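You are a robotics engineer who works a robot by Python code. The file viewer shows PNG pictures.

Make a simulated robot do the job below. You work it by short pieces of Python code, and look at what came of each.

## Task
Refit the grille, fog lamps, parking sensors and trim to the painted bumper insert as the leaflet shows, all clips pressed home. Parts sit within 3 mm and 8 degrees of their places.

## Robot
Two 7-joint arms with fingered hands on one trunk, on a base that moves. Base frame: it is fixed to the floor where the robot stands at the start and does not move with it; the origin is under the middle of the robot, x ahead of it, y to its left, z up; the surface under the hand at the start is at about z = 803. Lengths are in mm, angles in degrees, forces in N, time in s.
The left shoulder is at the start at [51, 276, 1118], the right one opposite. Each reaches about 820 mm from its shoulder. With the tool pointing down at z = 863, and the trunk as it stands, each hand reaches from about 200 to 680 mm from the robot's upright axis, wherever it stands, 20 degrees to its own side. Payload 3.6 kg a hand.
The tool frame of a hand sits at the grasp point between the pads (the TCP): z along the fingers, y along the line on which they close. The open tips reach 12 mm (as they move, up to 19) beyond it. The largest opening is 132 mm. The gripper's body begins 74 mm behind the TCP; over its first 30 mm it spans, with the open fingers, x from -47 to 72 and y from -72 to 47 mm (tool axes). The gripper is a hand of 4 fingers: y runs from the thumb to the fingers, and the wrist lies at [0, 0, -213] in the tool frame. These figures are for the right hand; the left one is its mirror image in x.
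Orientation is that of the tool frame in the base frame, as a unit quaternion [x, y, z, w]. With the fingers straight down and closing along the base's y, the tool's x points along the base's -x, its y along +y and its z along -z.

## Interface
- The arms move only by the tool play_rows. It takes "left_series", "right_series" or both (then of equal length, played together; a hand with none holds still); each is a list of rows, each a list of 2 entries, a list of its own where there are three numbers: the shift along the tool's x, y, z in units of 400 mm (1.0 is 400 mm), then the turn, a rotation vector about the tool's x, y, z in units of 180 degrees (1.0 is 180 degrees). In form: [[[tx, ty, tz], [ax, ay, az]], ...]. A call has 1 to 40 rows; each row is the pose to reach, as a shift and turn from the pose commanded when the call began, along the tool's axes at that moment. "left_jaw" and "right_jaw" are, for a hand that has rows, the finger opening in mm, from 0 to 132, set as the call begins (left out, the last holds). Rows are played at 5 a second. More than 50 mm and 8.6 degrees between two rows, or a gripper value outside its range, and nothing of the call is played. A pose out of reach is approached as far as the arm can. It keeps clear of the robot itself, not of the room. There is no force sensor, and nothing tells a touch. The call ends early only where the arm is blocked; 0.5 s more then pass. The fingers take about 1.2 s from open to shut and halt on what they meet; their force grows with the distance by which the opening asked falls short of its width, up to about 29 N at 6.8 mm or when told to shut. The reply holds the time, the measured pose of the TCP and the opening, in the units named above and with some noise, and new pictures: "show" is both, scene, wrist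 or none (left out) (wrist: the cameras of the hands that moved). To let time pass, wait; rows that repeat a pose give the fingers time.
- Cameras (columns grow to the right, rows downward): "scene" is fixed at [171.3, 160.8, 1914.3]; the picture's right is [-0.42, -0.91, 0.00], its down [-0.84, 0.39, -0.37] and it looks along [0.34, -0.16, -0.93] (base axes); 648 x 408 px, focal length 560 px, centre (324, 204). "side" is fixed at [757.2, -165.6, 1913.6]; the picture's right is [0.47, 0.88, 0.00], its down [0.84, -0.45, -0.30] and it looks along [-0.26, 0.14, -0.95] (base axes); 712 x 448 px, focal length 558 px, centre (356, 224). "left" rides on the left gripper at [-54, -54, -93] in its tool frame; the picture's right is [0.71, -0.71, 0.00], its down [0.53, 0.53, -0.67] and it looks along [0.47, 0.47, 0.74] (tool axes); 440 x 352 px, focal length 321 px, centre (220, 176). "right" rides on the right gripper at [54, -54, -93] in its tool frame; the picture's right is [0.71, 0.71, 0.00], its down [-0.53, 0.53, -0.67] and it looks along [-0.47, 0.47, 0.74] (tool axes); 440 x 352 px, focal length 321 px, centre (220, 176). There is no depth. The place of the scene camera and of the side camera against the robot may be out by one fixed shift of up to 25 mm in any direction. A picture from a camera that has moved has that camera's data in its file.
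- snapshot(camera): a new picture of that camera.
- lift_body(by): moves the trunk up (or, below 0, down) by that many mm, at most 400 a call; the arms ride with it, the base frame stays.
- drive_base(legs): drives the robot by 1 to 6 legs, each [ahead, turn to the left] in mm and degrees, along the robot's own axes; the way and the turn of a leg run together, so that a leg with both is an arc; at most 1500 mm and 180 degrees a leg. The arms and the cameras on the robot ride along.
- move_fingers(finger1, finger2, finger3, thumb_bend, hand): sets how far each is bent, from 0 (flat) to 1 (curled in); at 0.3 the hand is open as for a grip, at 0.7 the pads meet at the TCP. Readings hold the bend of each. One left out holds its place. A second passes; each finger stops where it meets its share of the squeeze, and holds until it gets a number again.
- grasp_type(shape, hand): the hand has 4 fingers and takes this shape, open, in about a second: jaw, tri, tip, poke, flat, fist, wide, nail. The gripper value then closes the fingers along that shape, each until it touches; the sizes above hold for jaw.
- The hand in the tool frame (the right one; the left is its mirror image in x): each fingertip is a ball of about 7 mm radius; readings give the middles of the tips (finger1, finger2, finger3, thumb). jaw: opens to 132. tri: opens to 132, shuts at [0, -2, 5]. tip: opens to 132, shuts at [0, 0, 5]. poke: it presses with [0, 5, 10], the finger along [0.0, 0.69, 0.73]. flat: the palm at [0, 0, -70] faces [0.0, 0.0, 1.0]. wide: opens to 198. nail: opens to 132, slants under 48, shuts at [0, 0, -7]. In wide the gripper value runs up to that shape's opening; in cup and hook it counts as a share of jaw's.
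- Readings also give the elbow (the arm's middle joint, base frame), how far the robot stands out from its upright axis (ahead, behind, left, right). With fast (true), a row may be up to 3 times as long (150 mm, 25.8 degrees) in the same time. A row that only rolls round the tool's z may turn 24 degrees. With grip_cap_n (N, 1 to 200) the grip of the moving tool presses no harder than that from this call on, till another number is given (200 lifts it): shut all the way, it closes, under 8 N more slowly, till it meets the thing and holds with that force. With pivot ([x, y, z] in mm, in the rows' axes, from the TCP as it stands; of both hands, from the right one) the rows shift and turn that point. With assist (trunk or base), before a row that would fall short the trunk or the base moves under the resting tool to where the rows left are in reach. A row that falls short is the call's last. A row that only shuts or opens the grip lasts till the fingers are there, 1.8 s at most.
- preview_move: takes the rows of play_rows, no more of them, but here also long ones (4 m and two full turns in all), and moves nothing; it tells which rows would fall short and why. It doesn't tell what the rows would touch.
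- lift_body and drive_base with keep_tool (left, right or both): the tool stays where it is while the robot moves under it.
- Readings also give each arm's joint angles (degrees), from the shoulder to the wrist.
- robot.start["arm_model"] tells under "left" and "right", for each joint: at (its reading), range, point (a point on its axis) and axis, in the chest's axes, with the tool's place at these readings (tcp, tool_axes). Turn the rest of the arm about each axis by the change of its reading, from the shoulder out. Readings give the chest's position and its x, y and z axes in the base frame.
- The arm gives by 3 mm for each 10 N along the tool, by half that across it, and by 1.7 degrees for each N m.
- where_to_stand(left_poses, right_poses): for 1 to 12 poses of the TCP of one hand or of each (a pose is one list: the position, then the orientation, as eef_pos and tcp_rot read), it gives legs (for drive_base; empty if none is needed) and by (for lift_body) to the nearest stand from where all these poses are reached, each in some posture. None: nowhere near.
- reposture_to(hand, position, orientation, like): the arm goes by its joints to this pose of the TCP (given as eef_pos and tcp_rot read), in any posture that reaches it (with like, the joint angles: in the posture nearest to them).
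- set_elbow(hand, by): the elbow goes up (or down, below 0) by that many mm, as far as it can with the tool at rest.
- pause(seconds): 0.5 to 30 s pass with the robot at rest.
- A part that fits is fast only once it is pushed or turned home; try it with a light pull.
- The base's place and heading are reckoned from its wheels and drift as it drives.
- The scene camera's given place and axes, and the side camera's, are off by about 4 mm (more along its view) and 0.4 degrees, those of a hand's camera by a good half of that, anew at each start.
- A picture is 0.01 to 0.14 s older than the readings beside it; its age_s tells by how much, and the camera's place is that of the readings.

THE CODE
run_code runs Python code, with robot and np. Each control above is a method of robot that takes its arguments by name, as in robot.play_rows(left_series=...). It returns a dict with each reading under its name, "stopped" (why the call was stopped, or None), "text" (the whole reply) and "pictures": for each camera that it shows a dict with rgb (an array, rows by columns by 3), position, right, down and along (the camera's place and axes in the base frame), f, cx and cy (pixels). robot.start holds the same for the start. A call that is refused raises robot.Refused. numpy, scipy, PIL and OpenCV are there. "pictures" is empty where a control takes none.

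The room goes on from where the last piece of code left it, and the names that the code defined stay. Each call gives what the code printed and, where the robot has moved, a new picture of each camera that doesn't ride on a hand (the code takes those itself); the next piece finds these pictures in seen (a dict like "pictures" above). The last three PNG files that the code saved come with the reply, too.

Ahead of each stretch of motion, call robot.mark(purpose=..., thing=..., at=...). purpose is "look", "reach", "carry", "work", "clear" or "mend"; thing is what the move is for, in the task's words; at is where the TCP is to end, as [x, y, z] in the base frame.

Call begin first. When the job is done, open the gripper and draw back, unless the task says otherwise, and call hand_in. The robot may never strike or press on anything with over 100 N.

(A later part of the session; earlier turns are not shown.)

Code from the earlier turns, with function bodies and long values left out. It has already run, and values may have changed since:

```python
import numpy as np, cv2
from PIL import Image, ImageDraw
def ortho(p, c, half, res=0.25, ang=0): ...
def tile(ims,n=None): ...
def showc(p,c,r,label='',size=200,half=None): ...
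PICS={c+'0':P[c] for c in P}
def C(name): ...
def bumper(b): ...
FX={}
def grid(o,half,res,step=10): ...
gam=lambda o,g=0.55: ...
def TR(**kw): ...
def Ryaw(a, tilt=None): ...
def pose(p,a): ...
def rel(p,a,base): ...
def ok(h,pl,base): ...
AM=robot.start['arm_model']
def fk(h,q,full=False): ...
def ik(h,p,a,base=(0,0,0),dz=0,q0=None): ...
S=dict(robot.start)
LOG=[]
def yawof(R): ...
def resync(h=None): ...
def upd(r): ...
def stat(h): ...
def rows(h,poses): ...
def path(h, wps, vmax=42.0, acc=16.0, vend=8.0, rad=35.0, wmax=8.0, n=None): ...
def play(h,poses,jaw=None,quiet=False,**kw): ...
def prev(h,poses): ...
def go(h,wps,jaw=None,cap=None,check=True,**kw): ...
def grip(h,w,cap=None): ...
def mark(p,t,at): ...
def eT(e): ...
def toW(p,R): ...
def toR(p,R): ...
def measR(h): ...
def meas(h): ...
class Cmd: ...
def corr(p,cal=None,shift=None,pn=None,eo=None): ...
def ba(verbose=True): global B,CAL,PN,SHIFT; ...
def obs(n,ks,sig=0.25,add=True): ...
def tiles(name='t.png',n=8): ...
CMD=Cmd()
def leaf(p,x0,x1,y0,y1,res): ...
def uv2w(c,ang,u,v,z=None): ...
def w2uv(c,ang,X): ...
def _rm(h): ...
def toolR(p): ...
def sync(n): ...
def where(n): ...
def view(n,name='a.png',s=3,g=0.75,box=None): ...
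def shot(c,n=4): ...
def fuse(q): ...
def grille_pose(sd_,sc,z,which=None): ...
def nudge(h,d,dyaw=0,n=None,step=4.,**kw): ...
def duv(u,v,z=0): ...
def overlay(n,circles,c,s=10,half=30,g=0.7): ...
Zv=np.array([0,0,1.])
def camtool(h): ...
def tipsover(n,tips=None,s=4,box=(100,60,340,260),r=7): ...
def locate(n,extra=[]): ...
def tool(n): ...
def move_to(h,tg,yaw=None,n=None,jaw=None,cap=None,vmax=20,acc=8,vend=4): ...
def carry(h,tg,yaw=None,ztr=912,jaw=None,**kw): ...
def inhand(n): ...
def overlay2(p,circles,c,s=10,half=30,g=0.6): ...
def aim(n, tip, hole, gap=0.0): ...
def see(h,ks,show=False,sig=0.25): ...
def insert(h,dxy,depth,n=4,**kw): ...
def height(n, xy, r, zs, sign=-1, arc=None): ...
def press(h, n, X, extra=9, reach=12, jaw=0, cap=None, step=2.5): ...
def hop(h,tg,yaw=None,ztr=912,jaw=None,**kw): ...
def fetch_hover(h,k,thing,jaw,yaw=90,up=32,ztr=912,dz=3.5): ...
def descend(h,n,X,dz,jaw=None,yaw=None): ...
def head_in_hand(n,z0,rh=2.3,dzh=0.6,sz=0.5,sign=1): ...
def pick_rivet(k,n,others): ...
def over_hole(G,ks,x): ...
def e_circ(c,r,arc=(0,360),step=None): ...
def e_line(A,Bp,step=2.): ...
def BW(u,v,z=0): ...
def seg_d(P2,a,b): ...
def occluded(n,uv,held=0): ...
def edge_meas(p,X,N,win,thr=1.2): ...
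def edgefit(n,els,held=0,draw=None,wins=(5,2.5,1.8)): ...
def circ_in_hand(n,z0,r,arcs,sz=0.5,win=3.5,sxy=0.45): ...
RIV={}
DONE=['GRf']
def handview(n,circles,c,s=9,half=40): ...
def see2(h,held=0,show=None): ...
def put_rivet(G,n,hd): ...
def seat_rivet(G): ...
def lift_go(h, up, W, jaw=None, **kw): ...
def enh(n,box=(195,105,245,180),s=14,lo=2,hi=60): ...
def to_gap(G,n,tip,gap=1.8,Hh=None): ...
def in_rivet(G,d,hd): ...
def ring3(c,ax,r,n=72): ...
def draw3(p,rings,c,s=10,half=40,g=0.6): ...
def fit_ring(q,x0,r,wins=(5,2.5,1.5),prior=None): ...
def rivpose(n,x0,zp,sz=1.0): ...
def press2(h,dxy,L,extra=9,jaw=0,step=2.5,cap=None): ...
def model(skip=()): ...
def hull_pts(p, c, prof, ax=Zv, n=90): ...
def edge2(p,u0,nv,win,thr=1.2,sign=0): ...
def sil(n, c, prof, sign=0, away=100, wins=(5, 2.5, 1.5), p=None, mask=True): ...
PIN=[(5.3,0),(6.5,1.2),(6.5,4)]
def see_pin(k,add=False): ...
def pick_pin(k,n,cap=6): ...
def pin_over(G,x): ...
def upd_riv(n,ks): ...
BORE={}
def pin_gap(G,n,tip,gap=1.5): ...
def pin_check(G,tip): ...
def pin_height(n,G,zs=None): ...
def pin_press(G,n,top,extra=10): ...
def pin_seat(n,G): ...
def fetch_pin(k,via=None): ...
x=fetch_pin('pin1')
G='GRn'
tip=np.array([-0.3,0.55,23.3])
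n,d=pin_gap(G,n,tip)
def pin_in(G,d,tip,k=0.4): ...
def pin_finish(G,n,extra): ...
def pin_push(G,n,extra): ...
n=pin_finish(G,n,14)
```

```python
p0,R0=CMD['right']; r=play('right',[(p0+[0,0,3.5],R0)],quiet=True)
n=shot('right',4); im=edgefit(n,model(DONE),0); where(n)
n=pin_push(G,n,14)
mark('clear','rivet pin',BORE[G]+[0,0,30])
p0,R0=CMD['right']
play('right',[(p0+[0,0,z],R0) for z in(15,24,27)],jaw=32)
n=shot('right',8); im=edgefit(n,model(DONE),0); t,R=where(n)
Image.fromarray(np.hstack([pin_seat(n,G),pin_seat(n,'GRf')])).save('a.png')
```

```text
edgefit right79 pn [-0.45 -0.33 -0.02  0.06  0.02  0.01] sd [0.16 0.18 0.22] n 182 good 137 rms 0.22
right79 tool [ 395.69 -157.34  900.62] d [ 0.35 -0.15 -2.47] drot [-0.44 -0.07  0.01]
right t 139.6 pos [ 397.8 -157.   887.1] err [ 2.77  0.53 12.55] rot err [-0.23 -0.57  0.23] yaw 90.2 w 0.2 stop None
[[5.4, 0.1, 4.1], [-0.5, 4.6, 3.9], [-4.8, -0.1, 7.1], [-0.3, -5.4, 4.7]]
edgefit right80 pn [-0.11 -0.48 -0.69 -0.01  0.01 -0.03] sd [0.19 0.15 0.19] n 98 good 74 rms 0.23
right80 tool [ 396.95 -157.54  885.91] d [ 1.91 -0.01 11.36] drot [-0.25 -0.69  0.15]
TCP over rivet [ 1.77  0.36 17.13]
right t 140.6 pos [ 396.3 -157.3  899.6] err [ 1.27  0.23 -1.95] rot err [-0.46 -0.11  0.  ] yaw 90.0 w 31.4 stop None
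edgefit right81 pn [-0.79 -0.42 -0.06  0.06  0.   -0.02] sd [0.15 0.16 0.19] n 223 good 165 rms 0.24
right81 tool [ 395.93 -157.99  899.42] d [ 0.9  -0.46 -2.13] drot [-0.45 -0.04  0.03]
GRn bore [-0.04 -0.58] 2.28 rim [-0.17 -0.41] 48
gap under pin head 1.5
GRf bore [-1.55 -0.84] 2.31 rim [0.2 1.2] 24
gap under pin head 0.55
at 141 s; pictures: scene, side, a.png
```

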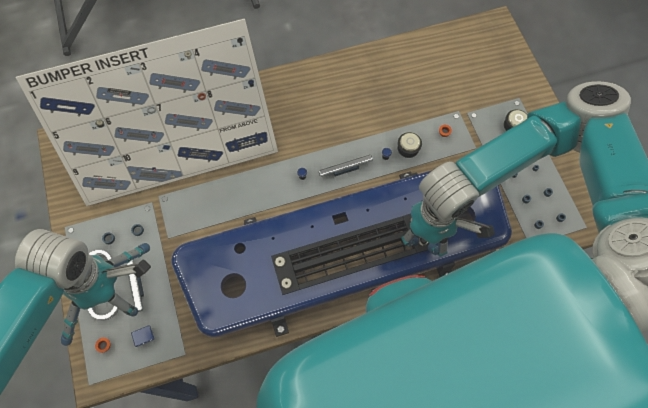

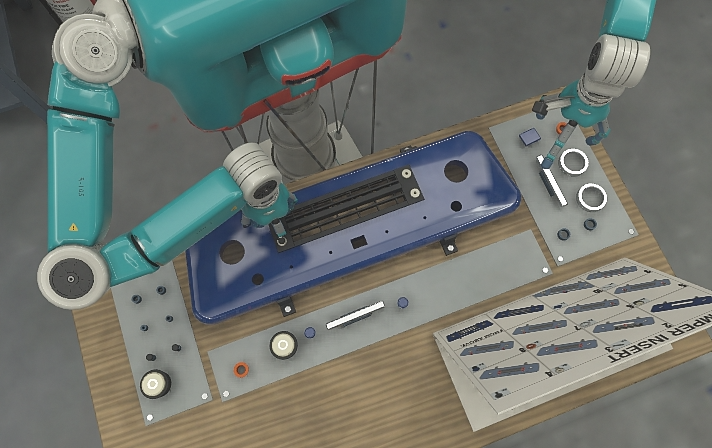

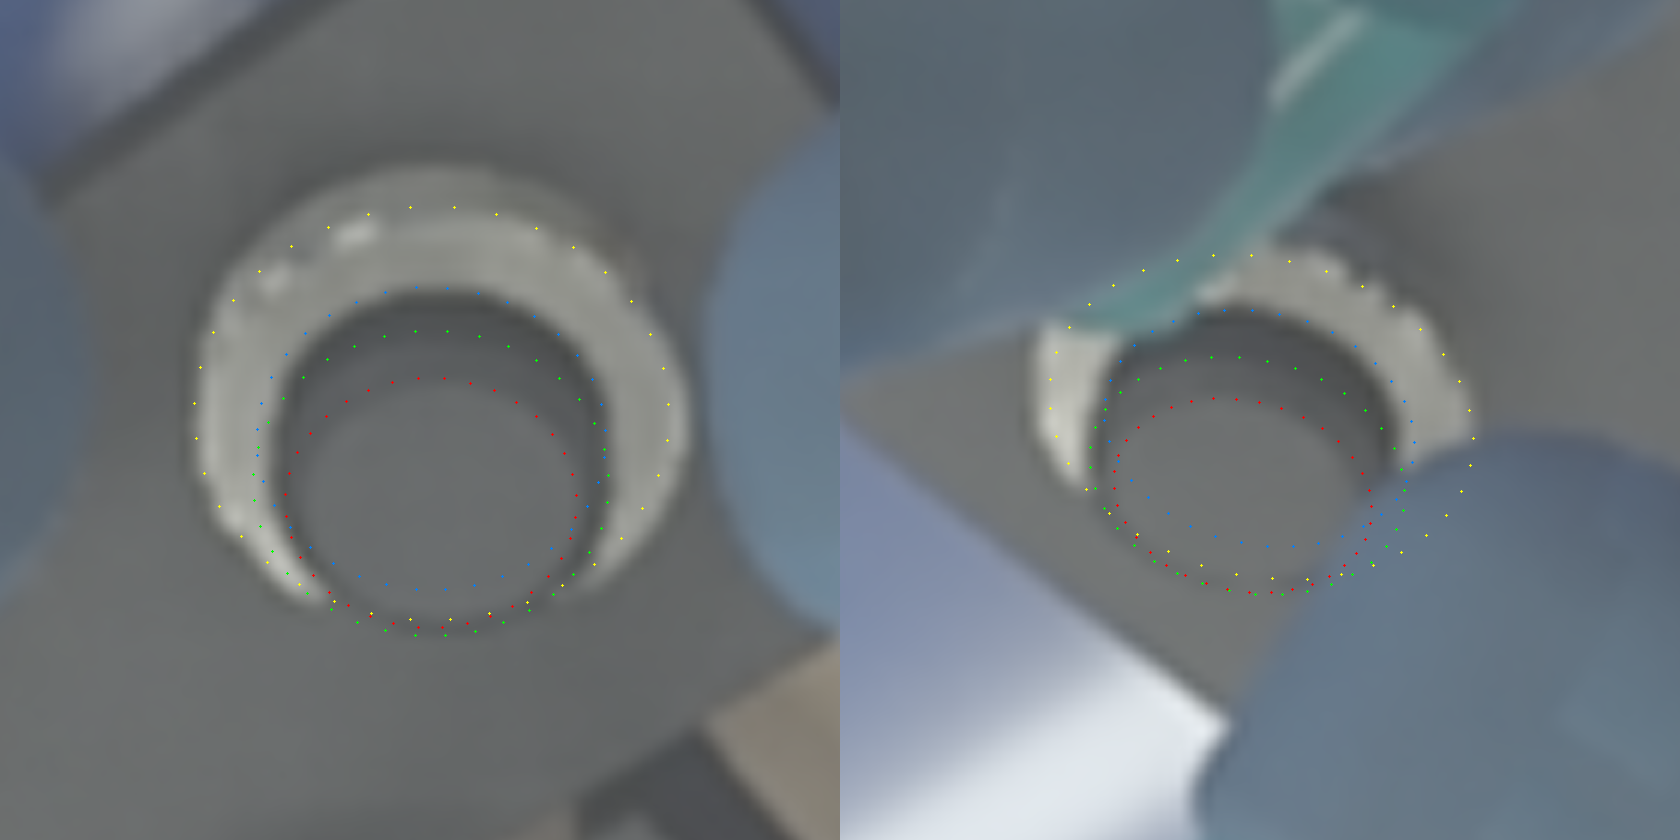

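```python
import inspect
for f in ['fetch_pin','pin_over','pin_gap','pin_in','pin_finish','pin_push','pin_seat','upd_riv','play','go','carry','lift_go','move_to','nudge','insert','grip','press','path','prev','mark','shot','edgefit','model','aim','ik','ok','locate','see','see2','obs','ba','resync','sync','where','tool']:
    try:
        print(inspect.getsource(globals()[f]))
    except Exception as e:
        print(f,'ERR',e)
```

```text
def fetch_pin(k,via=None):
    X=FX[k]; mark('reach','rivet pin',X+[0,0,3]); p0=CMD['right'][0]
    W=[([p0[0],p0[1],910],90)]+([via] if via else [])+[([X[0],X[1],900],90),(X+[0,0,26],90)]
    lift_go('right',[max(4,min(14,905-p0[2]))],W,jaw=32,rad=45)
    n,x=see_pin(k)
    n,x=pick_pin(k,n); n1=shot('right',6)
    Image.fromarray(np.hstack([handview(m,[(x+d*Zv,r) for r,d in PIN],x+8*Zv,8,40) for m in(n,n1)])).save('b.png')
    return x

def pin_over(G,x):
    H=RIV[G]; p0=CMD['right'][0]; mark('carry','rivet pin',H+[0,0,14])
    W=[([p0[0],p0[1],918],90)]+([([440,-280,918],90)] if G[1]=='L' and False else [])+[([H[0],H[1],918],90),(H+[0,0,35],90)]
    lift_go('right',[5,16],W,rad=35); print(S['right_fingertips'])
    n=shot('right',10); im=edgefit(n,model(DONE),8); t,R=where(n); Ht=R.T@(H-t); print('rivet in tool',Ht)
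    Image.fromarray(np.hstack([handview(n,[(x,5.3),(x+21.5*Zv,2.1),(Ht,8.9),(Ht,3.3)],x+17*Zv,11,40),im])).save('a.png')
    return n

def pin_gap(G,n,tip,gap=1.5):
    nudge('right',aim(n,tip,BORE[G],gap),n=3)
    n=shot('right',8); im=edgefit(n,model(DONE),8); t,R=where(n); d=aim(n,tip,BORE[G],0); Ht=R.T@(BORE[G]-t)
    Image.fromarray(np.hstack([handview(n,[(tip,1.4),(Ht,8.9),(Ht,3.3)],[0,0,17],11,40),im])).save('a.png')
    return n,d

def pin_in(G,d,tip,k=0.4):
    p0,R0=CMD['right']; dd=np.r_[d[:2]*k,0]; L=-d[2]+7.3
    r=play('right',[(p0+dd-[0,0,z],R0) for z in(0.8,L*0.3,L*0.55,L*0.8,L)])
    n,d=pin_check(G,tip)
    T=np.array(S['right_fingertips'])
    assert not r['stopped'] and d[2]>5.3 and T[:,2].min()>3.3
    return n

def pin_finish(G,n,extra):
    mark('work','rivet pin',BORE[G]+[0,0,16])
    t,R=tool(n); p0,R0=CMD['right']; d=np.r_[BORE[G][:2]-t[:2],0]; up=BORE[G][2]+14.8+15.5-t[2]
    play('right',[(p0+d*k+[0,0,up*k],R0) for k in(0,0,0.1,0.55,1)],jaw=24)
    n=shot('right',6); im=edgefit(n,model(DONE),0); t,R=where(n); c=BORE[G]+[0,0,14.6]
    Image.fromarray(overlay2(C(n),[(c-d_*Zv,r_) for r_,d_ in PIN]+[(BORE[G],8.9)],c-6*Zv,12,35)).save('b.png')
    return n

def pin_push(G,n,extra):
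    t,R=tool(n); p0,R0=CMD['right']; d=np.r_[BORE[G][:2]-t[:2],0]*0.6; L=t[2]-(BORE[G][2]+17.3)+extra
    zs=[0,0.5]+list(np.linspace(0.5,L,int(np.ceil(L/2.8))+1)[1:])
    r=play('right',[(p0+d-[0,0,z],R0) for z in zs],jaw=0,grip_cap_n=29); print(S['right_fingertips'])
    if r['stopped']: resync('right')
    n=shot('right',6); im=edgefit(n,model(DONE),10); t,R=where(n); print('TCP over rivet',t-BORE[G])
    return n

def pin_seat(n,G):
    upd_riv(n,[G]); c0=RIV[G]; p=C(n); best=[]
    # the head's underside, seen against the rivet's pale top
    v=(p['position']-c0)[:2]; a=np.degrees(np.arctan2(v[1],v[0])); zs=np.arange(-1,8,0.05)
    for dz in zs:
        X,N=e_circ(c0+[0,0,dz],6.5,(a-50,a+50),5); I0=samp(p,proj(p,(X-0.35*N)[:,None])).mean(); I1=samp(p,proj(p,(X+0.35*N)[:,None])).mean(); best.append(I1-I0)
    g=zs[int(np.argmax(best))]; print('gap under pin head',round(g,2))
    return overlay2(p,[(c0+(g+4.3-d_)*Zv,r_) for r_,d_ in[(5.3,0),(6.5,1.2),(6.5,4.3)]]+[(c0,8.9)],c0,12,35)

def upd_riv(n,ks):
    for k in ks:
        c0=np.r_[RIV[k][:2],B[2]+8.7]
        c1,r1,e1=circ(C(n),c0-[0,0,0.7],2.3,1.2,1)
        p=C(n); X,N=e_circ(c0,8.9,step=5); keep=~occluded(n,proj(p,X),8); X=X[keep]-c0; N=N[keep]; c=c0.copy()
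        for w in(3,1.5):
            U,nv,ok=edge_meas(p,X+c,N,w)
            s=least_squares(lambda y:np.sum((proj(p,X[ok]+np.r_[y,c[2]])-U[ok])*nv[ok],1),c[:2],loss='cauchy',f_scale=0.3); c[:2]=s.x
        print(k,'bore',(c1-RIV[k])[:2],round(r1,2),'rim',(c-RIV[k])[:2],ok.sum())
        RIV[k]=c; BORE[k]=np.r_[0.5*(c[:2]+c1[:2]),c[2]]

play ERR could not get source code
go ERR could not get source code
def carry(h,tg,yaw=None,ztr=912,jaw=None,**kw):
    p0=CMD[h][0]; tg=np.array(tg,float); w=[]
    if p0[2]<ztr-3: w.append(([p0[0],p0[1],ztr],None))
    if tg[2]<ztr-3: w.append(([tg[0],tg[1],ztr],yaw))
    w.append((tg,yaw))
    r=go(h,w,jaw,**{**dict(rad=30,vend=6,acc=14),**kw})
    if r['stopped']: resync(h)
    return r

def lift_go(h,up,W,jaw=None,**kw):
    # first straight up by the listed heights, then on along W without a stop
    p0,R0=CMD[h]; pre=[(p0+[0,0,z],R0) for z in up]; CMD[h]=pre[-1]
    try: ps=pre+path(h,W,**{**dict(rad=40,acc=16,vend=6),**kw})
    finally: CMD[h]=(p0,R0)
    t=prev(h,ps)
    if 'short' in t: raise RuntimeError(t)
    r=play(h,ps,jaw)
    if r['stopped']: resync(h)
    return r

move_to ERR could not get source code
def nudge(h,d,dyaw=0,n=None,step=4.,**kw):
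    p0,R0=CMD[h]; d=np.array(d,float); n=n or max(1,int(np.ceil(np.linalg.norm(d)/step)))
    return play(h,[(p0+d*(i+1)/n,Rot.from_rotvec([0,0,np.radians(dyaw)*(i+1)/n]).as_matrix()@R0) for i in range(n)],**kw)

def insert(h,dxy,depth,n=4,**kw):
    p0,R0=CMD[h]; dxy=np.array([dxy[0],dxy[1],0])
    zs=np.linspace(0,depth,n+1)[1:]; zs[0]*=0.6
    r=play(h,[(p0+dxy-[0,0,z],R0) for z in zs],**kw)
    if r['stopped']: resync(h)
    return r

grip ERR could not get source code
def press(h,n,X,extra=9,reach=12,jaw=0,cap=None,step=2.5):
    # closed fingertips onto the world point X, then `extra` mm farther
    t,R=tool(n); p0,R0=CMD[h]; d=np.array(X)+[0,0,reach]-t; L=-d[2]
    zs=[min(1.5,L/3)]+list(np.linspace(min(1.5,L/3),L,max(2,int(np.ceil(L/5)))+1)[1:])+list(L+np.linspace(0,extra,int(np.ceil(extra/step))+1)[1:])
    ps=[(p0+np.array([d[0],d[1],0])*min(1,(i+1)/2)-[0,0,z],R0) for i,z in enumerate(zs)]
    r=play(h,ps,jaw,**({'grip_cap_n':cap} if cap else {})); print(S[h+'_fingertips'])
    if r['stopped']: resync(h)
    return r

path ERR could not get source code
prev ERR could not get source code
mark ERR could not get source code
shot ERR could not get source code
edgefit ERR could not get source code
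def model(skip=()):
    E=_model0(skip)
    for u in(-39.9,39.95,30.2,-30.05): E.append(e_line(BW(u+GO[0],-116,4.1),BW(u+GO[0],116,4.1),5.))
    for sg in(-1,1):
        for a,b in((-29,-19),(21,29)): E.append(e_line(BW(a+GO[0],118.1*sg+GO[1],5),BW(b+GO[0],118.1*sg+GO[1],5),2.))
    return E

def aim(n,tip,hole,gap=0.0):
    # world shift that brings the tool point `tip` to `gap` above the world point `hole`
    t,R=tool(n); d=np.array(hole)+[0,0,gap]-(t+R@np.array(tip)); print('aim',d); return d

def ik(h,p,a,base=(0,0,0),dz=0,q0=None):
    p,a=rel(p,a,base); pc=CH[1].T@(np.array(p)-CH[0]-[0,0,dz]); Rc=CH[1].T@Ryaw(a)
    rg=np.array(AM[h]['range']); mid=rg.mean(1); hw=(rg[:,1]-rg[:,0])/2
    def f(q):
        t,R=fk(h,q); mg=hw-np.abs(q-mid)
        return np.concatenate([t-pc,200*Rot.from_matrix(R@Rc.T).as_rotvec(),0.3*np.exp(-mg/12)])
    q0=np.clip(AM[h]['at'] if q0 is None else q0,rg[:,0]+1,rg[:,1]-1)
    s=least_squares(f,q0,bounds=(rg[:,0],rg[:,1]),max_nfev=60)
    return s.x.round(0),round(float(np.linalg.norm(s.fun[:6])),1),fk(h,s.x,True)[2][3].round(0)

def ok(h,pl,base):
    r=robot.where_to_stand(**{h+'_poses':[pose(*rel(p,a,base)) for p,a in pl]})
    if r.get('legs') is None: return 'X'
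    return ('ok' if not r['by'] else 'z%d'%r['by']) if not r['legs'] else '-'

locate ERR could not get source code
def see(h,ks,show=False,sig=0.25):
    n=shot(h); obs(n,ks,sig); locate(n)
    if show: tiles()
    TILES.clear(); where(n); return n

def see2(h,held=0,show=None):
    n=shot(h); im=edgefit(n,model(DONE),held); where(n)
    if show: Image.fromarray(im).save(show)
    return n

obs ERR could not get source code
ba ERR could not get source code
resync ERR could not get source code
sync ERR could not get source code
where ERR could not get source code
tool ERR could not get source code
at 141 s; pictures: none, as the robot has not moved
```

```python
RIV['GRf']=np.array([438.3,-163.7,868.78])
x=fetch_pin('pin4')
```

```text
right t 143.4 pos [ 514.9 -434.5  850.6] err [-1.   -1.95 -0.06] rot err [-0.46 -0.11 -0.11] yaw 89.9 w 32.0 stop None
pin4 [-0.19 -0.32  0.  ] [52, 0.1, 0.11]
pn [ 0.1   0.21  0.14  0.01 -0.01  0.  ] res 0.1
right82 tool [ 515.57 -434.27  850.92] d [-0.33 -1.72  0.26] drot [-0.45 -0.06 -0.05]
in tool [-0.3   1.93 26.24]
sync right82 tool [ 515.57 -434.27  850.92] d [-0.33 -1.72  0.26] drot [-0.45 -0.06 -0.05]
right t 144.7 pos [ 517.2 -431.9  832.5] err [1.3  0.65 5.14] rot err [-0.   -0.23  0.  ] yaw 90.0 w 23.9 stop None
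pin4 [-1.    0.13  0.  ] [35, 0.0, 0.37]
pn [ 0.8  -0.24  0.22 -0.   -0.02 -0.02] res 0.2
right83 tool [ 518.68 -432.29  831.9 ] d [2.78 0.26 4.54] drot [-0.04 -0.19 -0.01]
in tool [ 2.8  -0.25  7.23]
Traceback (most recent call last):
  File "code88", line 2, in <module>
    x=fetch_pin('pin4')
  File "code82", line 7, in fetch_pin
    n,x=pick_pin(k,n); n1=shot('right',6)
        ~~~~~~~~^^^^^
  File "code75", line 8, in pick_pin
    assert np.linalg.norm(x[:2])<1.6 and abs(x[2]-2.7)<1.0
           ^^^^^^^^^^^^^^^^^^^^^^^^^^^^^^^^^^^^^^^^^^^^^^^
AssertionError
at 145 s; pictures: scene, side
```

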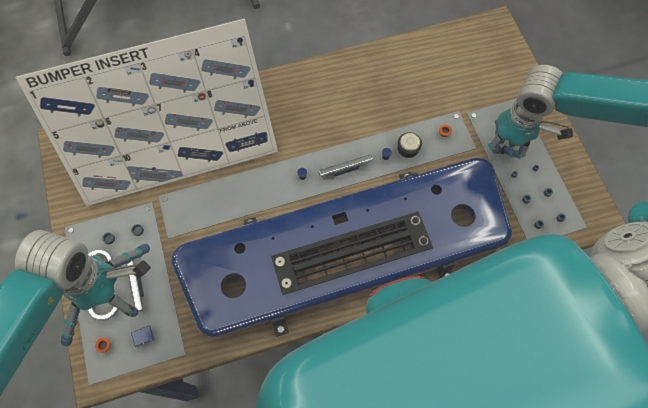

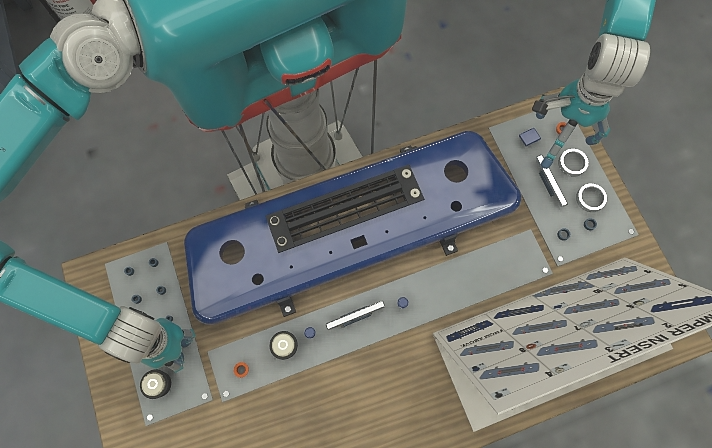

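```python
print({k:v for k,v in S.items() if k.startswith('right') or 'chest' in k}); print(CMD['right'][0])
print(S.get('text'))
print(AM['right']['range'])
n=shot('right',6); view(n,'a.png',2,0.6)
```

```text
{'right_eef_pos': [517.2, -431.9, 832.5], 'right_tcp_rot': [0.0, 1.0, 0.0, 0.002], 'right_width': 23.9, 'right_shape': 'jaw', 'right_bend': [0.71, 0.62, 0.64, 0.62], 'right_fingertips': [[9.7, -0.2, 0.2], [0.1, 19.1, 5.5], [-17.1, 0.2, 5.1], [0.0, -18.1, 4.6]], 'right_joint angles': [39.5, 77.5, -64.1, 104.1, 76.0, -65.5, -52.9], 'right_elbow': [292.5, -565.4, 1169.6], 'chest position': [137.4, 0.8, 1213.6], 'chest axes': [[0.9999, 0.0012, -0.0118], [-0.0012, 1.0, -0.0005], [0.0118, 0.0005, 0.9999]], "right joints allow a turn about the tool's z of": [230.0, -120.0]}
[ 515.9  -432.55  827.36]
t: 144.7
left_eef_pos: [519.8, 401.5, 957.0]
left_tcp_rot: [0.499, 0.866, -0.004, 0.001]
left_width: 85.3
left_shape: tip
left_bend: [0.06, 0.44, 0.06, 0.44]
left_fingertips: [[-95.3, 0.1, -7.7], [-0.5, 49.4, 5.0], [95.1, 0.3, -9.7], [-0.8, -49.0, 5.6]]
left_joint angles: [53.5, 85.5, -61.9, 115.2, -91.7, 77.4, -107.6]
left_elbow: [294.5, 568.9, 1237.4]
right_eef_pos: [517.2, -431.9, 832.5]
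right_tcp_rot: [0.0, 1.0, 0.0, 0.002]
right_width: 23.9
right_shape: jaw
right_bend: [0.71, 0.62, 0.64, 0.62]
right_fingertips: [[9.7, -0.2, 0.2], [0.1, 19.1, 5.5], [-17.1, 0.2, 5.1], [0.0, -18.1, 4.6]]
right_joint angles: [39.5, 77.5, -64.1, 104.1, 76.0, -65.5, -52.9]
right_elbow: [292.5, -565.4, 1169.6]
right joints allow a turn about the tool's z of: [230.0, -120.0]
trunk travel left (down, up): [-490.0, 186.0]
robot x, y, heading: [126.4, -2.4, 0.1]
stands out: [451.0, 261.0, 640.0, 632.0]
chest position: [137.4, 0.8, 1213.6]
chest axes: [[0.9999, 0.0012, -0.0118], [-0.0012, 1.0, -0.0005], [0.0118, 0.0005, 0.9999]]
[[-66.0, 170.0], [-23.0, 147.0], [-147.0, 147.0], [2.0, 144.0], [-164.0, 164.0], [-115.0, 115.0], [-172.0, 172.0]]
at 145 s; pictures: a.png
```

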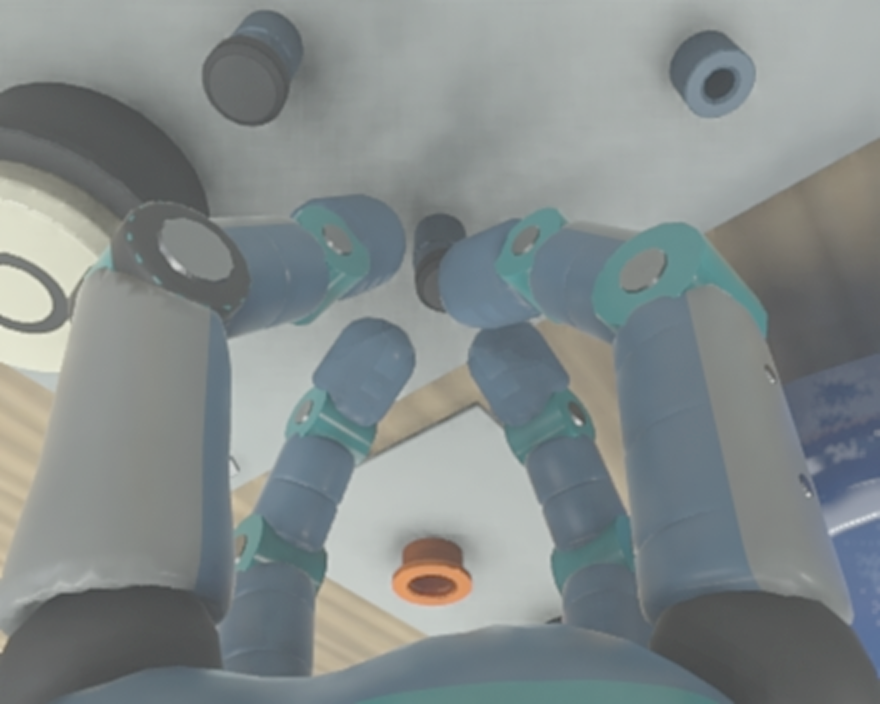

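```python
for n_ in ['right79','right80','right81','right82','right83',n]:
    try: print(n_,PICS[n_].get('tips'),np.round(tool(n_)[0],1))
    except Exception as e: print(n_,e)
view('right82','b.png',2,0.6)
print(type(LOG),len(LOG)); print(LOG[-3:] if isinstance(LOG,list) else '')
```

```text
right79 [[ 18.9  -0.1   5.5]
 [  0.2  19.    4.8]
 [-18.5  -0.3   6.3]
 [  0.3 -17.7   4.8]] [ 395.7 -157.3  900.6]
right80 [[ 5.4  0.1  4.1]
 [-0.5  4.6  3.9]
 [-4.8 -0.1  7.1]
 [-0.3 -5.4  4.7]] [ 396.9 -157.5  885.9]
right81 [[ 22.2   0.3   5.2]
 [ -0.5  22.    5.3]
 [-23.1  -0.1   5.9]
 [ -1.1 -22.6   5.4]] [ 395.9 -158.   899.4]
right82 [[ 22.2   0.3   5.2]
 [  0.5  22.9   4.3]
 [-23.1  -0.1   5.9]
 [ -1.1 -22.6   5.4]] [ 515.6 -434.3  850.9]
right83 [[  9.7  -0.2   0.2]
 [  0.1  19.1   5.5]
 [-17.1   0.2   5.1]
 [  0.  -18.1   4.6]] [ 518.7 -432.3  831.9]
right84 [[  9.7  -0.2   0.2]
 [  0.1  19.1   5.5]
 [-17.1   0.2   5.1]
 [  0.  -18.1   4.6]] [ 517.8 -432.   831.7]
<class 'list'> 81
[{'stopped': None, 'text': "t: 140.6\nleft_eef_pos: [520.0, 400.0, 956.7]\nleft_tcp_rot: [0.499, 0.866, -0.003, 0.0]\nleft_width: 85.3\nleft_shape: tip\nleft_bend: [0.06, 0.44, 0.06, 0.44]\nleft_fingertips: [[-95.3, 0.1, -7.7], [-0.5, 49.4, 5.0], [95.1, 0.3, -9.7], [-0.8, -49.0, 5.6]]\nleft_joint angles: [53.6, 85.6, -61.8, 115.2, -91.6, 77.5, -107.6]\nleft_elbow: [294.5, 568.9, 1237.4]\nright_eef_pos: [396.3, -157.3, 899.6]\nright_tcp_rot: [0.0, 1.0, -0.004, 0.001]\nright_width: 31.4\nright_shape: jaw\nright_bend: [0.6, 0.6, 0.6, 0.6]\nright_fingertips: [[22.2, 0.3, 5.2], [-0.5, 22.0, 5.3], [-23.1, -0.1, 5.9], [-1.1, -22.6, 5.4]]\nright_joint angles: [53.8, 45.1, -71.0, 136.8, 63.9, -96.0, 8.2]\nright_elbow: [408.8, -444.0, 1100.0]\nright joints allow a turn about the tool's z of: [170.0, -250.0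]\ntrunk travel left (down, up): [-490.0, 186.0]\nrobot x, y, heading: [126.4, -2.4, 0.1]\nstands out: [451.0, 261.0, 640.0, 505.0]\nchest position: [136.6, 0.2, 1213.5]\nchest axes: [[0.9999, 0.0012, -0.0126], [-0.0012, 1.0, 0.0], [0.0126, 0.0, 0.9999]]", 't': 140.6, 'left_eef_pos': [520.0, 400.0, 956.7], 'left_tcp_rot': [0.499, 0.866, -0.003, 0.0], 'left_width': 85.3, 'left_shape': 'tip', 'left_bend': [0.06, 0.44, 0.06, 0.44], 'left_fingertips': [[-95.3, 0.1, -7.7], [-0.5, 49.4, 5.0], [95.1, 0.3, -9.7], [-0.8, -49.0, 5.6]], 'left_joint angles': [53.6, 85.6, -61.8, 115.2, -91.6, 77.5, -107.6], 'left_elbow': [294.5, 568.9, 1237.4], 'right_eef_pos': [396.3, -157.3, 899.6], 'right_tcp_rot': [0.0, 1.0, -0.004, 0.001], 'right_width': 31.4, 'right_shape': 'jaw', 'right_bend': [0.6, 0.6, 0.6, 0.6], 'right_fingertips': [[22.2, 0.3, 5.2], [-0.5, 22.0, 5.3], [-23.1, -0.1, 5.9], [-1.1, -22.6, 5.4]], 'right_joint angles': [53.8, 45.1, -71.0, 136.8, 63.9, -96.0, 8.2], 'right_elbow': [408.8, -444.0, 1100.0], "right joints allow a turn about the tool's z of": [170.0, -250.0], 'trunk travel left (down, up)': [-490.0, 186.0], 'robot x, y, heading': [126.4, -2.4, 0.1], 'stands out': [451.0, 261.0, 640.0, 505.0], 'chest position': [136.6, 0.2, 1213.5], 'chest axes': [[0.9999, 0.0012, -0.0126], [-0.0012, 1.0, 0.0], [0.0126, 0.0, 0.9999]]}, {'stopped': None, 'text': "t: 143.4\nleft_eef_pos: [519.8, 400.1, 956.4]\nleft_tcp_rot: [0.499, 0.866, -0.003, 0.0]\nleft_width: 85.3\nleft_shape: tip\nleft_bend: [0.06, 0.44, 0.06, 0.44]\nleft_fingertips: [[-95.3, 0.1, -7.7], [-0.5, 49.4, 5.0], [95.1, 0.3, -9.7], [-0.8, -49.0, 5.6]]\nleft_joint angles: [53.6, 85.5, -61.9, 115.2, -91.7, 77.5, -107.6]\nleft_elbow: [294.5, 568.9, 1237.4]\nright_eef_pos: [514.9, -434.5, 850.6]\nright_tcp_rot: [0.001, 1.0, -0.004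, 0.001]\nright_width: 32.0\nright_shape: jaw\nright_bend: [0.6, 0.6, 0.6, 0.6]\nright_fingertips: [[22.2, 0.3, 5.2], [0.5, 22.9, 4.3], [-23.1, -0.1, 5.9], [-1.1, -22.6, 5.4]]\nright_joint angles: [40.7, 79.7, -63.5, 106.4, 77.4, -67.2, -52.4]\nright_elbow: [290.0, -571.1, 1180.6]\nright joints allow a turn about the tool's z of: [230.0, -120.0]\ntrunk travel left (down, up): [-490.0, 186.0]\nrobot x, y, heading: [126.4, -2.4, 0.1]\nstands out: [451.0, 261.0, 640.0, 637.0]\nchest position: [136.5, 0.2, 1213.6]\nchest axes: [[0.9999, 0.0012, -0.0125], [-0.0012, 1.0, 0.0], [0.0125, 0.0, 0.9999]]", 't': 143.4, 'left_eef_pos': [519.8, 400.1, 956.4], 'left_tcp_rot': [0.499, 0.866, -0.003, 0.0], 'left_width': 85.3, 'left_shape': 'tip', 'left_bend': [0.06, 0.44, 0.06, 0.44], 'left_fingertips': [[-95.3, 0.1, -7.7], [-0.5, 49.4, 5.0], [95.1, 0.3, -9.7], [-0.8, -49.0, 5.6]], 'left_joint angles': [53.6, 85.5, -61.9, 115.2, -91.7, 77.5, -107.6], 'left_elbow': [294.5, 568.9, 1237.4], 'right_eef_pos': [514.9, -434.5, 850.6], 'right_tcp_rot': [0.001, 1.0, -0.004, 0.001], 'right_width': 32.0, 'right_shape': 'jaw', 'right_bend': [0.6, 0.6, 0.6, 0.6], 'right_fingertips': [[22.2, 0.3, 5.2], [0.5, 22.9, 4.3], [-23.1, -0.1, 5.9], [-1.1, -22.6, 5.4]], 'right_joint angles': [40.7, 79.7, -63.5, 106.4, 77.4, -67.2, -52.4], 'right_elbow': [290.0, -571.1, 1180.6], "right joints allow a turn about the tool's z of": [230.0, -120.0], 'trunk travel left (down, up)': [-490.0, 186.0], 'robot x, y, heading': [126.4, -2.4, 0.1], 'stands out': [451.0, 261.0, 640.0, 637.0], 'chest position': [136.5, 0.2, 1213.6], 'chest axes': [[0.9999, 0.0012, -0.0125], [-0.0012, 1.0, 0.0], [0.0125, 0.0, 0.9999]]}, {'stopped': None, 'text': "t: 144.7\nleft_eef_pos: [519.8, 401.5, 957.0]\nleft_tcp_rot: [0.499, 0.866, -0.004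, 0.001]\nleft_width: 85.3\nleft_shape: tip\nleft_bend: [0.06, 0.44, 0.06, 0.44]\nleft_fingertips: [[-95.3, 0.1, -7.7], [-0.5, 49.4, 5.0], [95.1, 0.3, -9.7], [-0.8, -49.0, 5.6]]\nleft_joint angles: [53.5, 85.5, -61.9, 115.2, -91.7, 77.4, -107.6]\nleft_elbow: [294.5, 568.9, 1237.4]\nright_eef_pos: [517.2, -431.9, 832.5]\nright_tcp_rot: [0.0, 1.0, 0.0, 0.002]\nright_width: 23.9\nright_shape: jaw\nright_bend: [0.71, 0.62, 0.64, 0.62]\nright_fingertips: [[9.7, -0.2, 0.2], [0.1, 19.1, 5.5], [-17.1, 0.2, 5.1], [0.0, -18.1, 4.6]]\nright_joint angles: [39.5, 77.5, -64.1, 104.1, 76.0, -65.5, -52.9]\nright_elbow: [292.5, -565.4, 1169.6]\nright joints allow a turn about the tool's z of: [230.0, -120.0]\ntrunk travel left (down, up): [-490.0, 186.0]\nrobot x, y, heading: [126.4, -2.4, 0.1]\nstands out: [451.0, 261.0, 640.0, 632.0]\nchest position: [137.4, 0.8, 1213.6]\nchest axes: [[0.9999, 0.0012, -0.0118], [-0.0012, 1.0, -0.0005], [0.0118, 0.0005, 0.9999]]", 't': 144.7, 'left_eef_pos': [519.8, 401.5, 957.0], 'left_tcp_rot': [0.499, 0.866, -0.004, 0.001], 'left_width': 85.3, 'left_shape': 'tip', 'left_bend': [0.06, 0.44, 0.06, 0.44], 'left_fingertips': [[-95.3, 0.1, -7.7], [-0.5, 49.4, 5.0], [95.1, 0.3, -9.7], [-0.8, -49.0, 5.6]], 'left_joint angles': [53.5, 85.5, -61.9, 115.2, -91.7, 77.4, -107.6], 'left_elbow': [294.5, 568.9, 1237.4], 'right_eef_pos': [517.2, -431.9, 832.5], 'right_tcp_rot': [0.0, 1.0, 0.0, 0.002], 'right_width': 23.9, 'right_shape': 'jaw', 'right_bend': [0.71, 0.62, 0.64, 0.62], 'right_fingertips': [[9.7, -0.2, 0.2], [0.1, 19.1, 5.5], [-17.1, 0.2, 5.1], [0.0, -18.1, 4.6]], 'right_joint angles': [39.5, 77.5, -64.1, 104.1, 76.0, -65.5, -52.9], 'right_elbow': [292.5, -565.4, 1169.6], "right joints allow a turn about the tool's z of": [230.0, -120.0], 'trunk travel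 left (down, up)': [-490.0, 186.0], 'robot x, y, heading': [126.4, -2.4, 0.1], 'stands out': [451.0, 261.0, 640.0, 632.0], 'chest position': [137.4, 0.8, 1213.6], 'chest axes': [[0.9999, 0.0012, -0.0118], [-0.0012, 1.0, -0.0005], [0.0118, 0.0005, 0.9999]]}]
at 145 s; pictures: b.png
```

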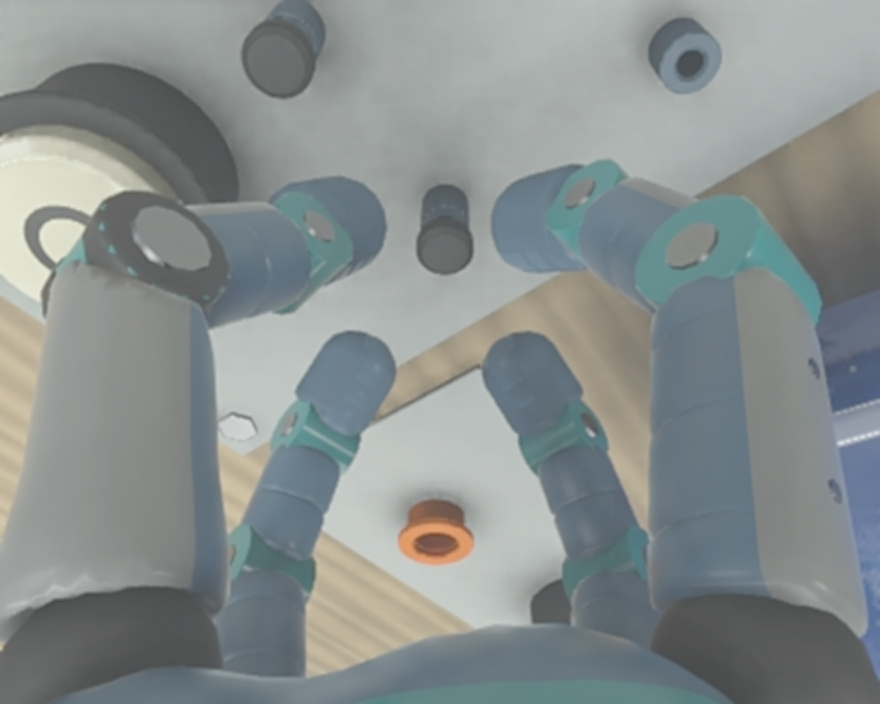

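```python
mark('mend','rivet pin',FX['pin4']+[0,0,14])
p0,R0=CMD['right']
r=play('right',[(p0+[0,0,z],R0) for z in(4,9,12.5)],jaw=30); print(S['right_fingertips'])
n,x=see_pin('pin4'); view(n,'a.png',2,0.6)
```

```text
right t 145.8 pos [ 516.5 -431.4  840.3] err [0.6  1.15 0.44] rot err [0.11 0.11 0.11] yaw 90.1 w 30.9 stop None
[[22.8, 0.4, 6.0], [0.5, 21.4, 4.5], [-21.3, -0.1, 5.2], [0.5, -20.3, 6.0]]
pin4 [-1.85  0.53  0.  ] [52, 0.06, 0.28]
pn [ 1.61 -0.58  0.21 -0.01 -0.04 -0.03] res 0.3
right85 tool [ 517.65 -432.08  839.7 ] d [ 1.75  0.46 -0.16] drot [0.01 0.05 0.13]
in tool [ 1.73 -0.46 15.05]
at 146 s; pictures: scene, side, a.png
```

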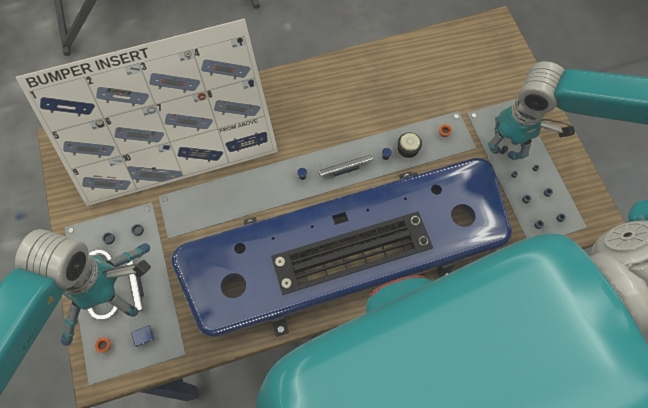

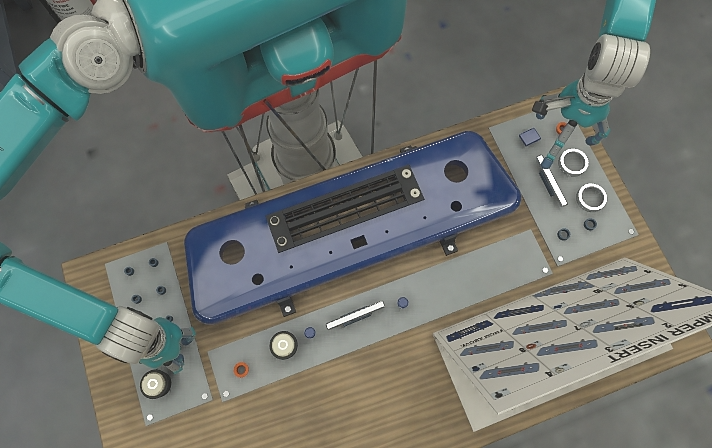

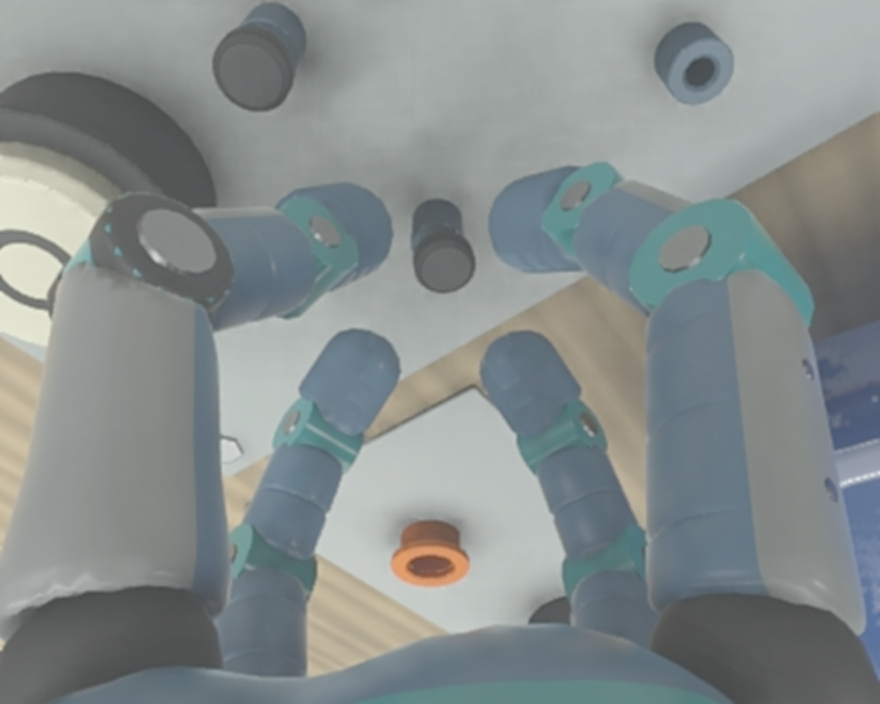

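```python
mark('reach','rivet pin',FX['pin4']+[0,0,3])
insert('right',[-1.0,-0.3],12.3,n=3); print(S['right_fingertips'])
n,x=see_pin('pin4')
Image.fromarray(handview(n,[(x+d*Zv,r) for r,d in PIN],x+8*Zv,8,40)).save('a.png')
```

```text
right t 146.7 pos [ 513.8 -432.2  827.2] err [-1.1   0.65 -0.36] rot err [0.11 0.11 0.11] yaw 90.1 w 30.9 stop None
[[22.8, 0.4, 6.0], [0.5, 21.4, 4.5], [-21.3, -0.1, 5.2], [0.5, -20.3, 6.0]]
pin4 [-2.06  0.3   0.  ] [52, 0.12, 0.3]
pn [ 1.74 -0.46  0.33 -0.01 -0.04 -0.02] res 0.3
right86 tool [ 516.39 -432.34  826.93] d [ 1.49  0.5  -0.62] drot [0.01 0.03 0.05]
in tool [ 0.49 -0.2   2.28]
at 147 s; pictures: scene, side, a.png
```

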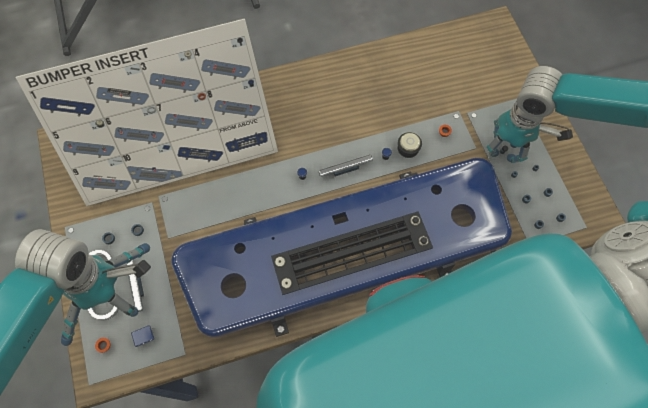

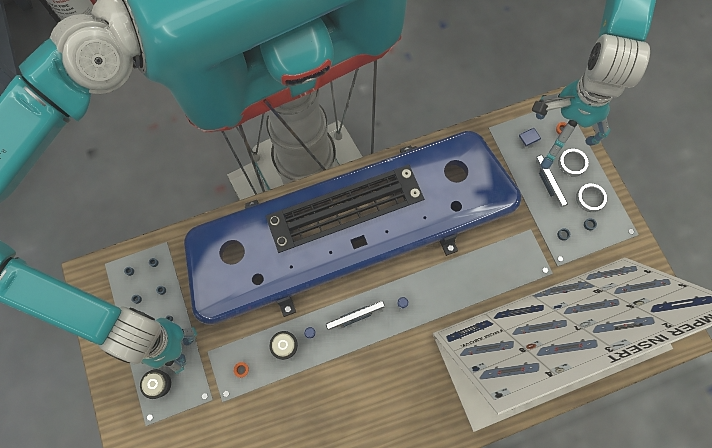

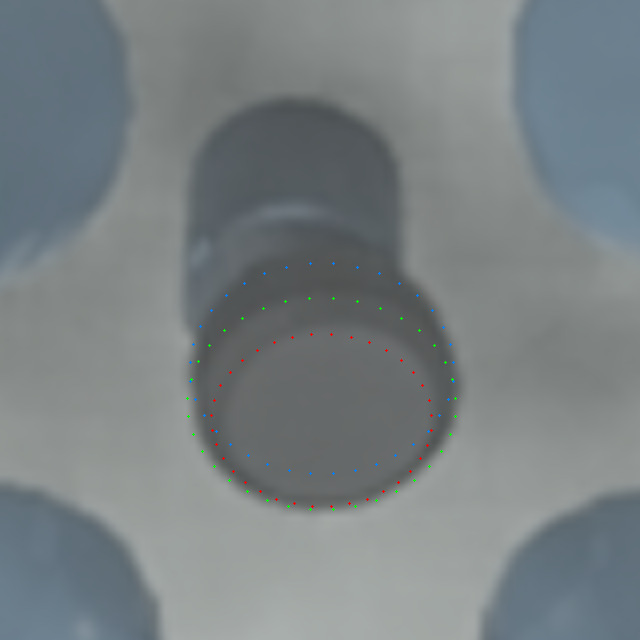

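```python
grip('right',0,cap=6); print(S['right_fingertips'])
G='GLf'; H=RIV[G]; mark('carry','rivet pin',H+[0,0,14])
nudge('right',[1.9,-0.3,0.5],n=2)
n=shot('right',8)
Image.fromarray(handview(n,[(x+d*Zv,r) for r,d in PIN],x+8*Zv,12,30)).save('a.png'); print(S['right_fingertips'])
```

```text
right t 148.3 pos [ 513.9 -432.1  827.4] err [-1.    0.75 -0.16] rot err [0.11 0.11 0.11] yaw 90.1 w 10.9 stop None
[[10.8, -0.1, 4.7], [0.2, 11.6, 4.5], [-10.9, 0.5, 5.2], [-0.4, -10.9, 3.8]]
right t 149.0 pos [ 516.  -431.9  827.4] err [-0.8   1.25 -0.66] rot err [0.11 0.11 0.11] yaw 90.1 w 10.9 stop None
[[10.8, -0.1, 4.7], [0.2, 11.6, 4.5], [-10.9, 0.5, 5.2], [-0.4, -10.9, 3.8]]
at 149 s; pictures: scene, side, a.png
```

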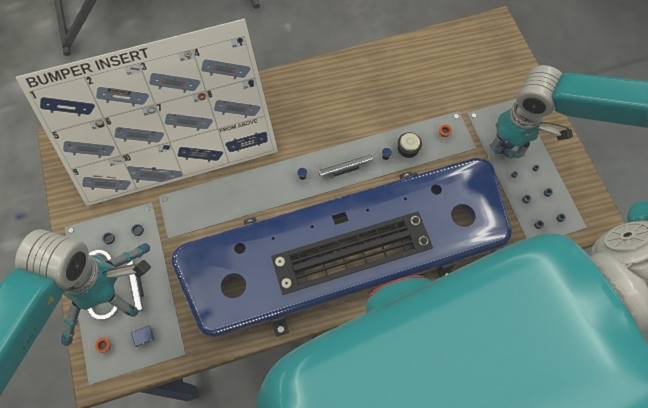

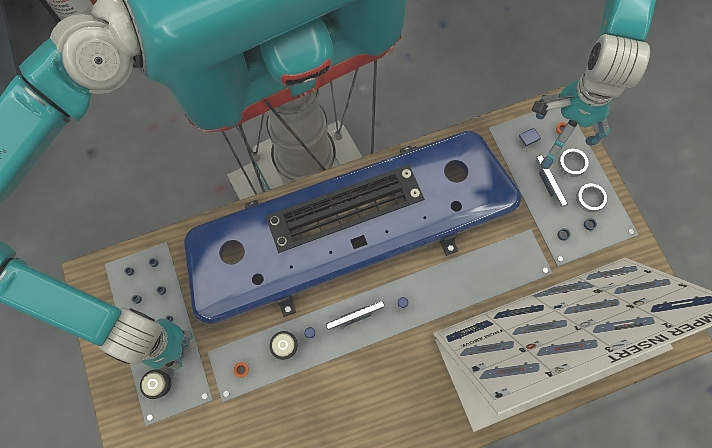

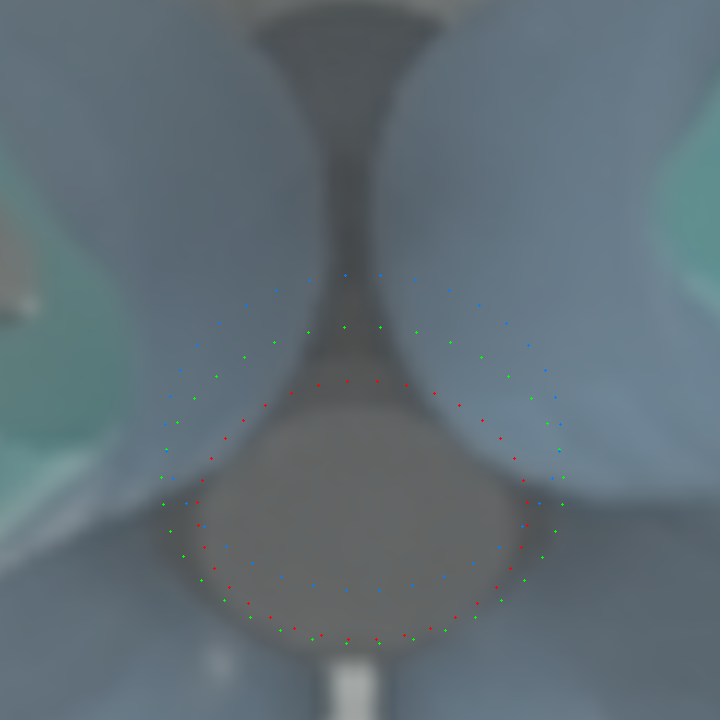

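```python
x=np.array([0.05,0.15,2.2]); n=pin_over(G,x)
```

```text
right t 153.7 pos [475.3 110.9 905.3] err [0.35 0.73 1.48] rot err [ 0.34 -0.11  0.  ] yaw 90.0 w 10.4 stop None
[[10.8, -0.1, 4.7], [0.2, 11.6, 4.5], [-10.9, 0.5, 5.2], [-0.4, -10.9, 3.8]]
edgefit right88 pn [ 0.02 -0.09 -0.62  0.    0.02  0.04] sd [0.15 0.17 0.16] n 217 good 170 rms 0.29
right88 tool [475.7  110.9  904.46] d [0.75 0.73 0.63] drot [ 0.24 -0.04  0.05]
rivet in tool [ 0.78 -0.88 35.63]
at 154 s; pictures: scene, side, a.png
```

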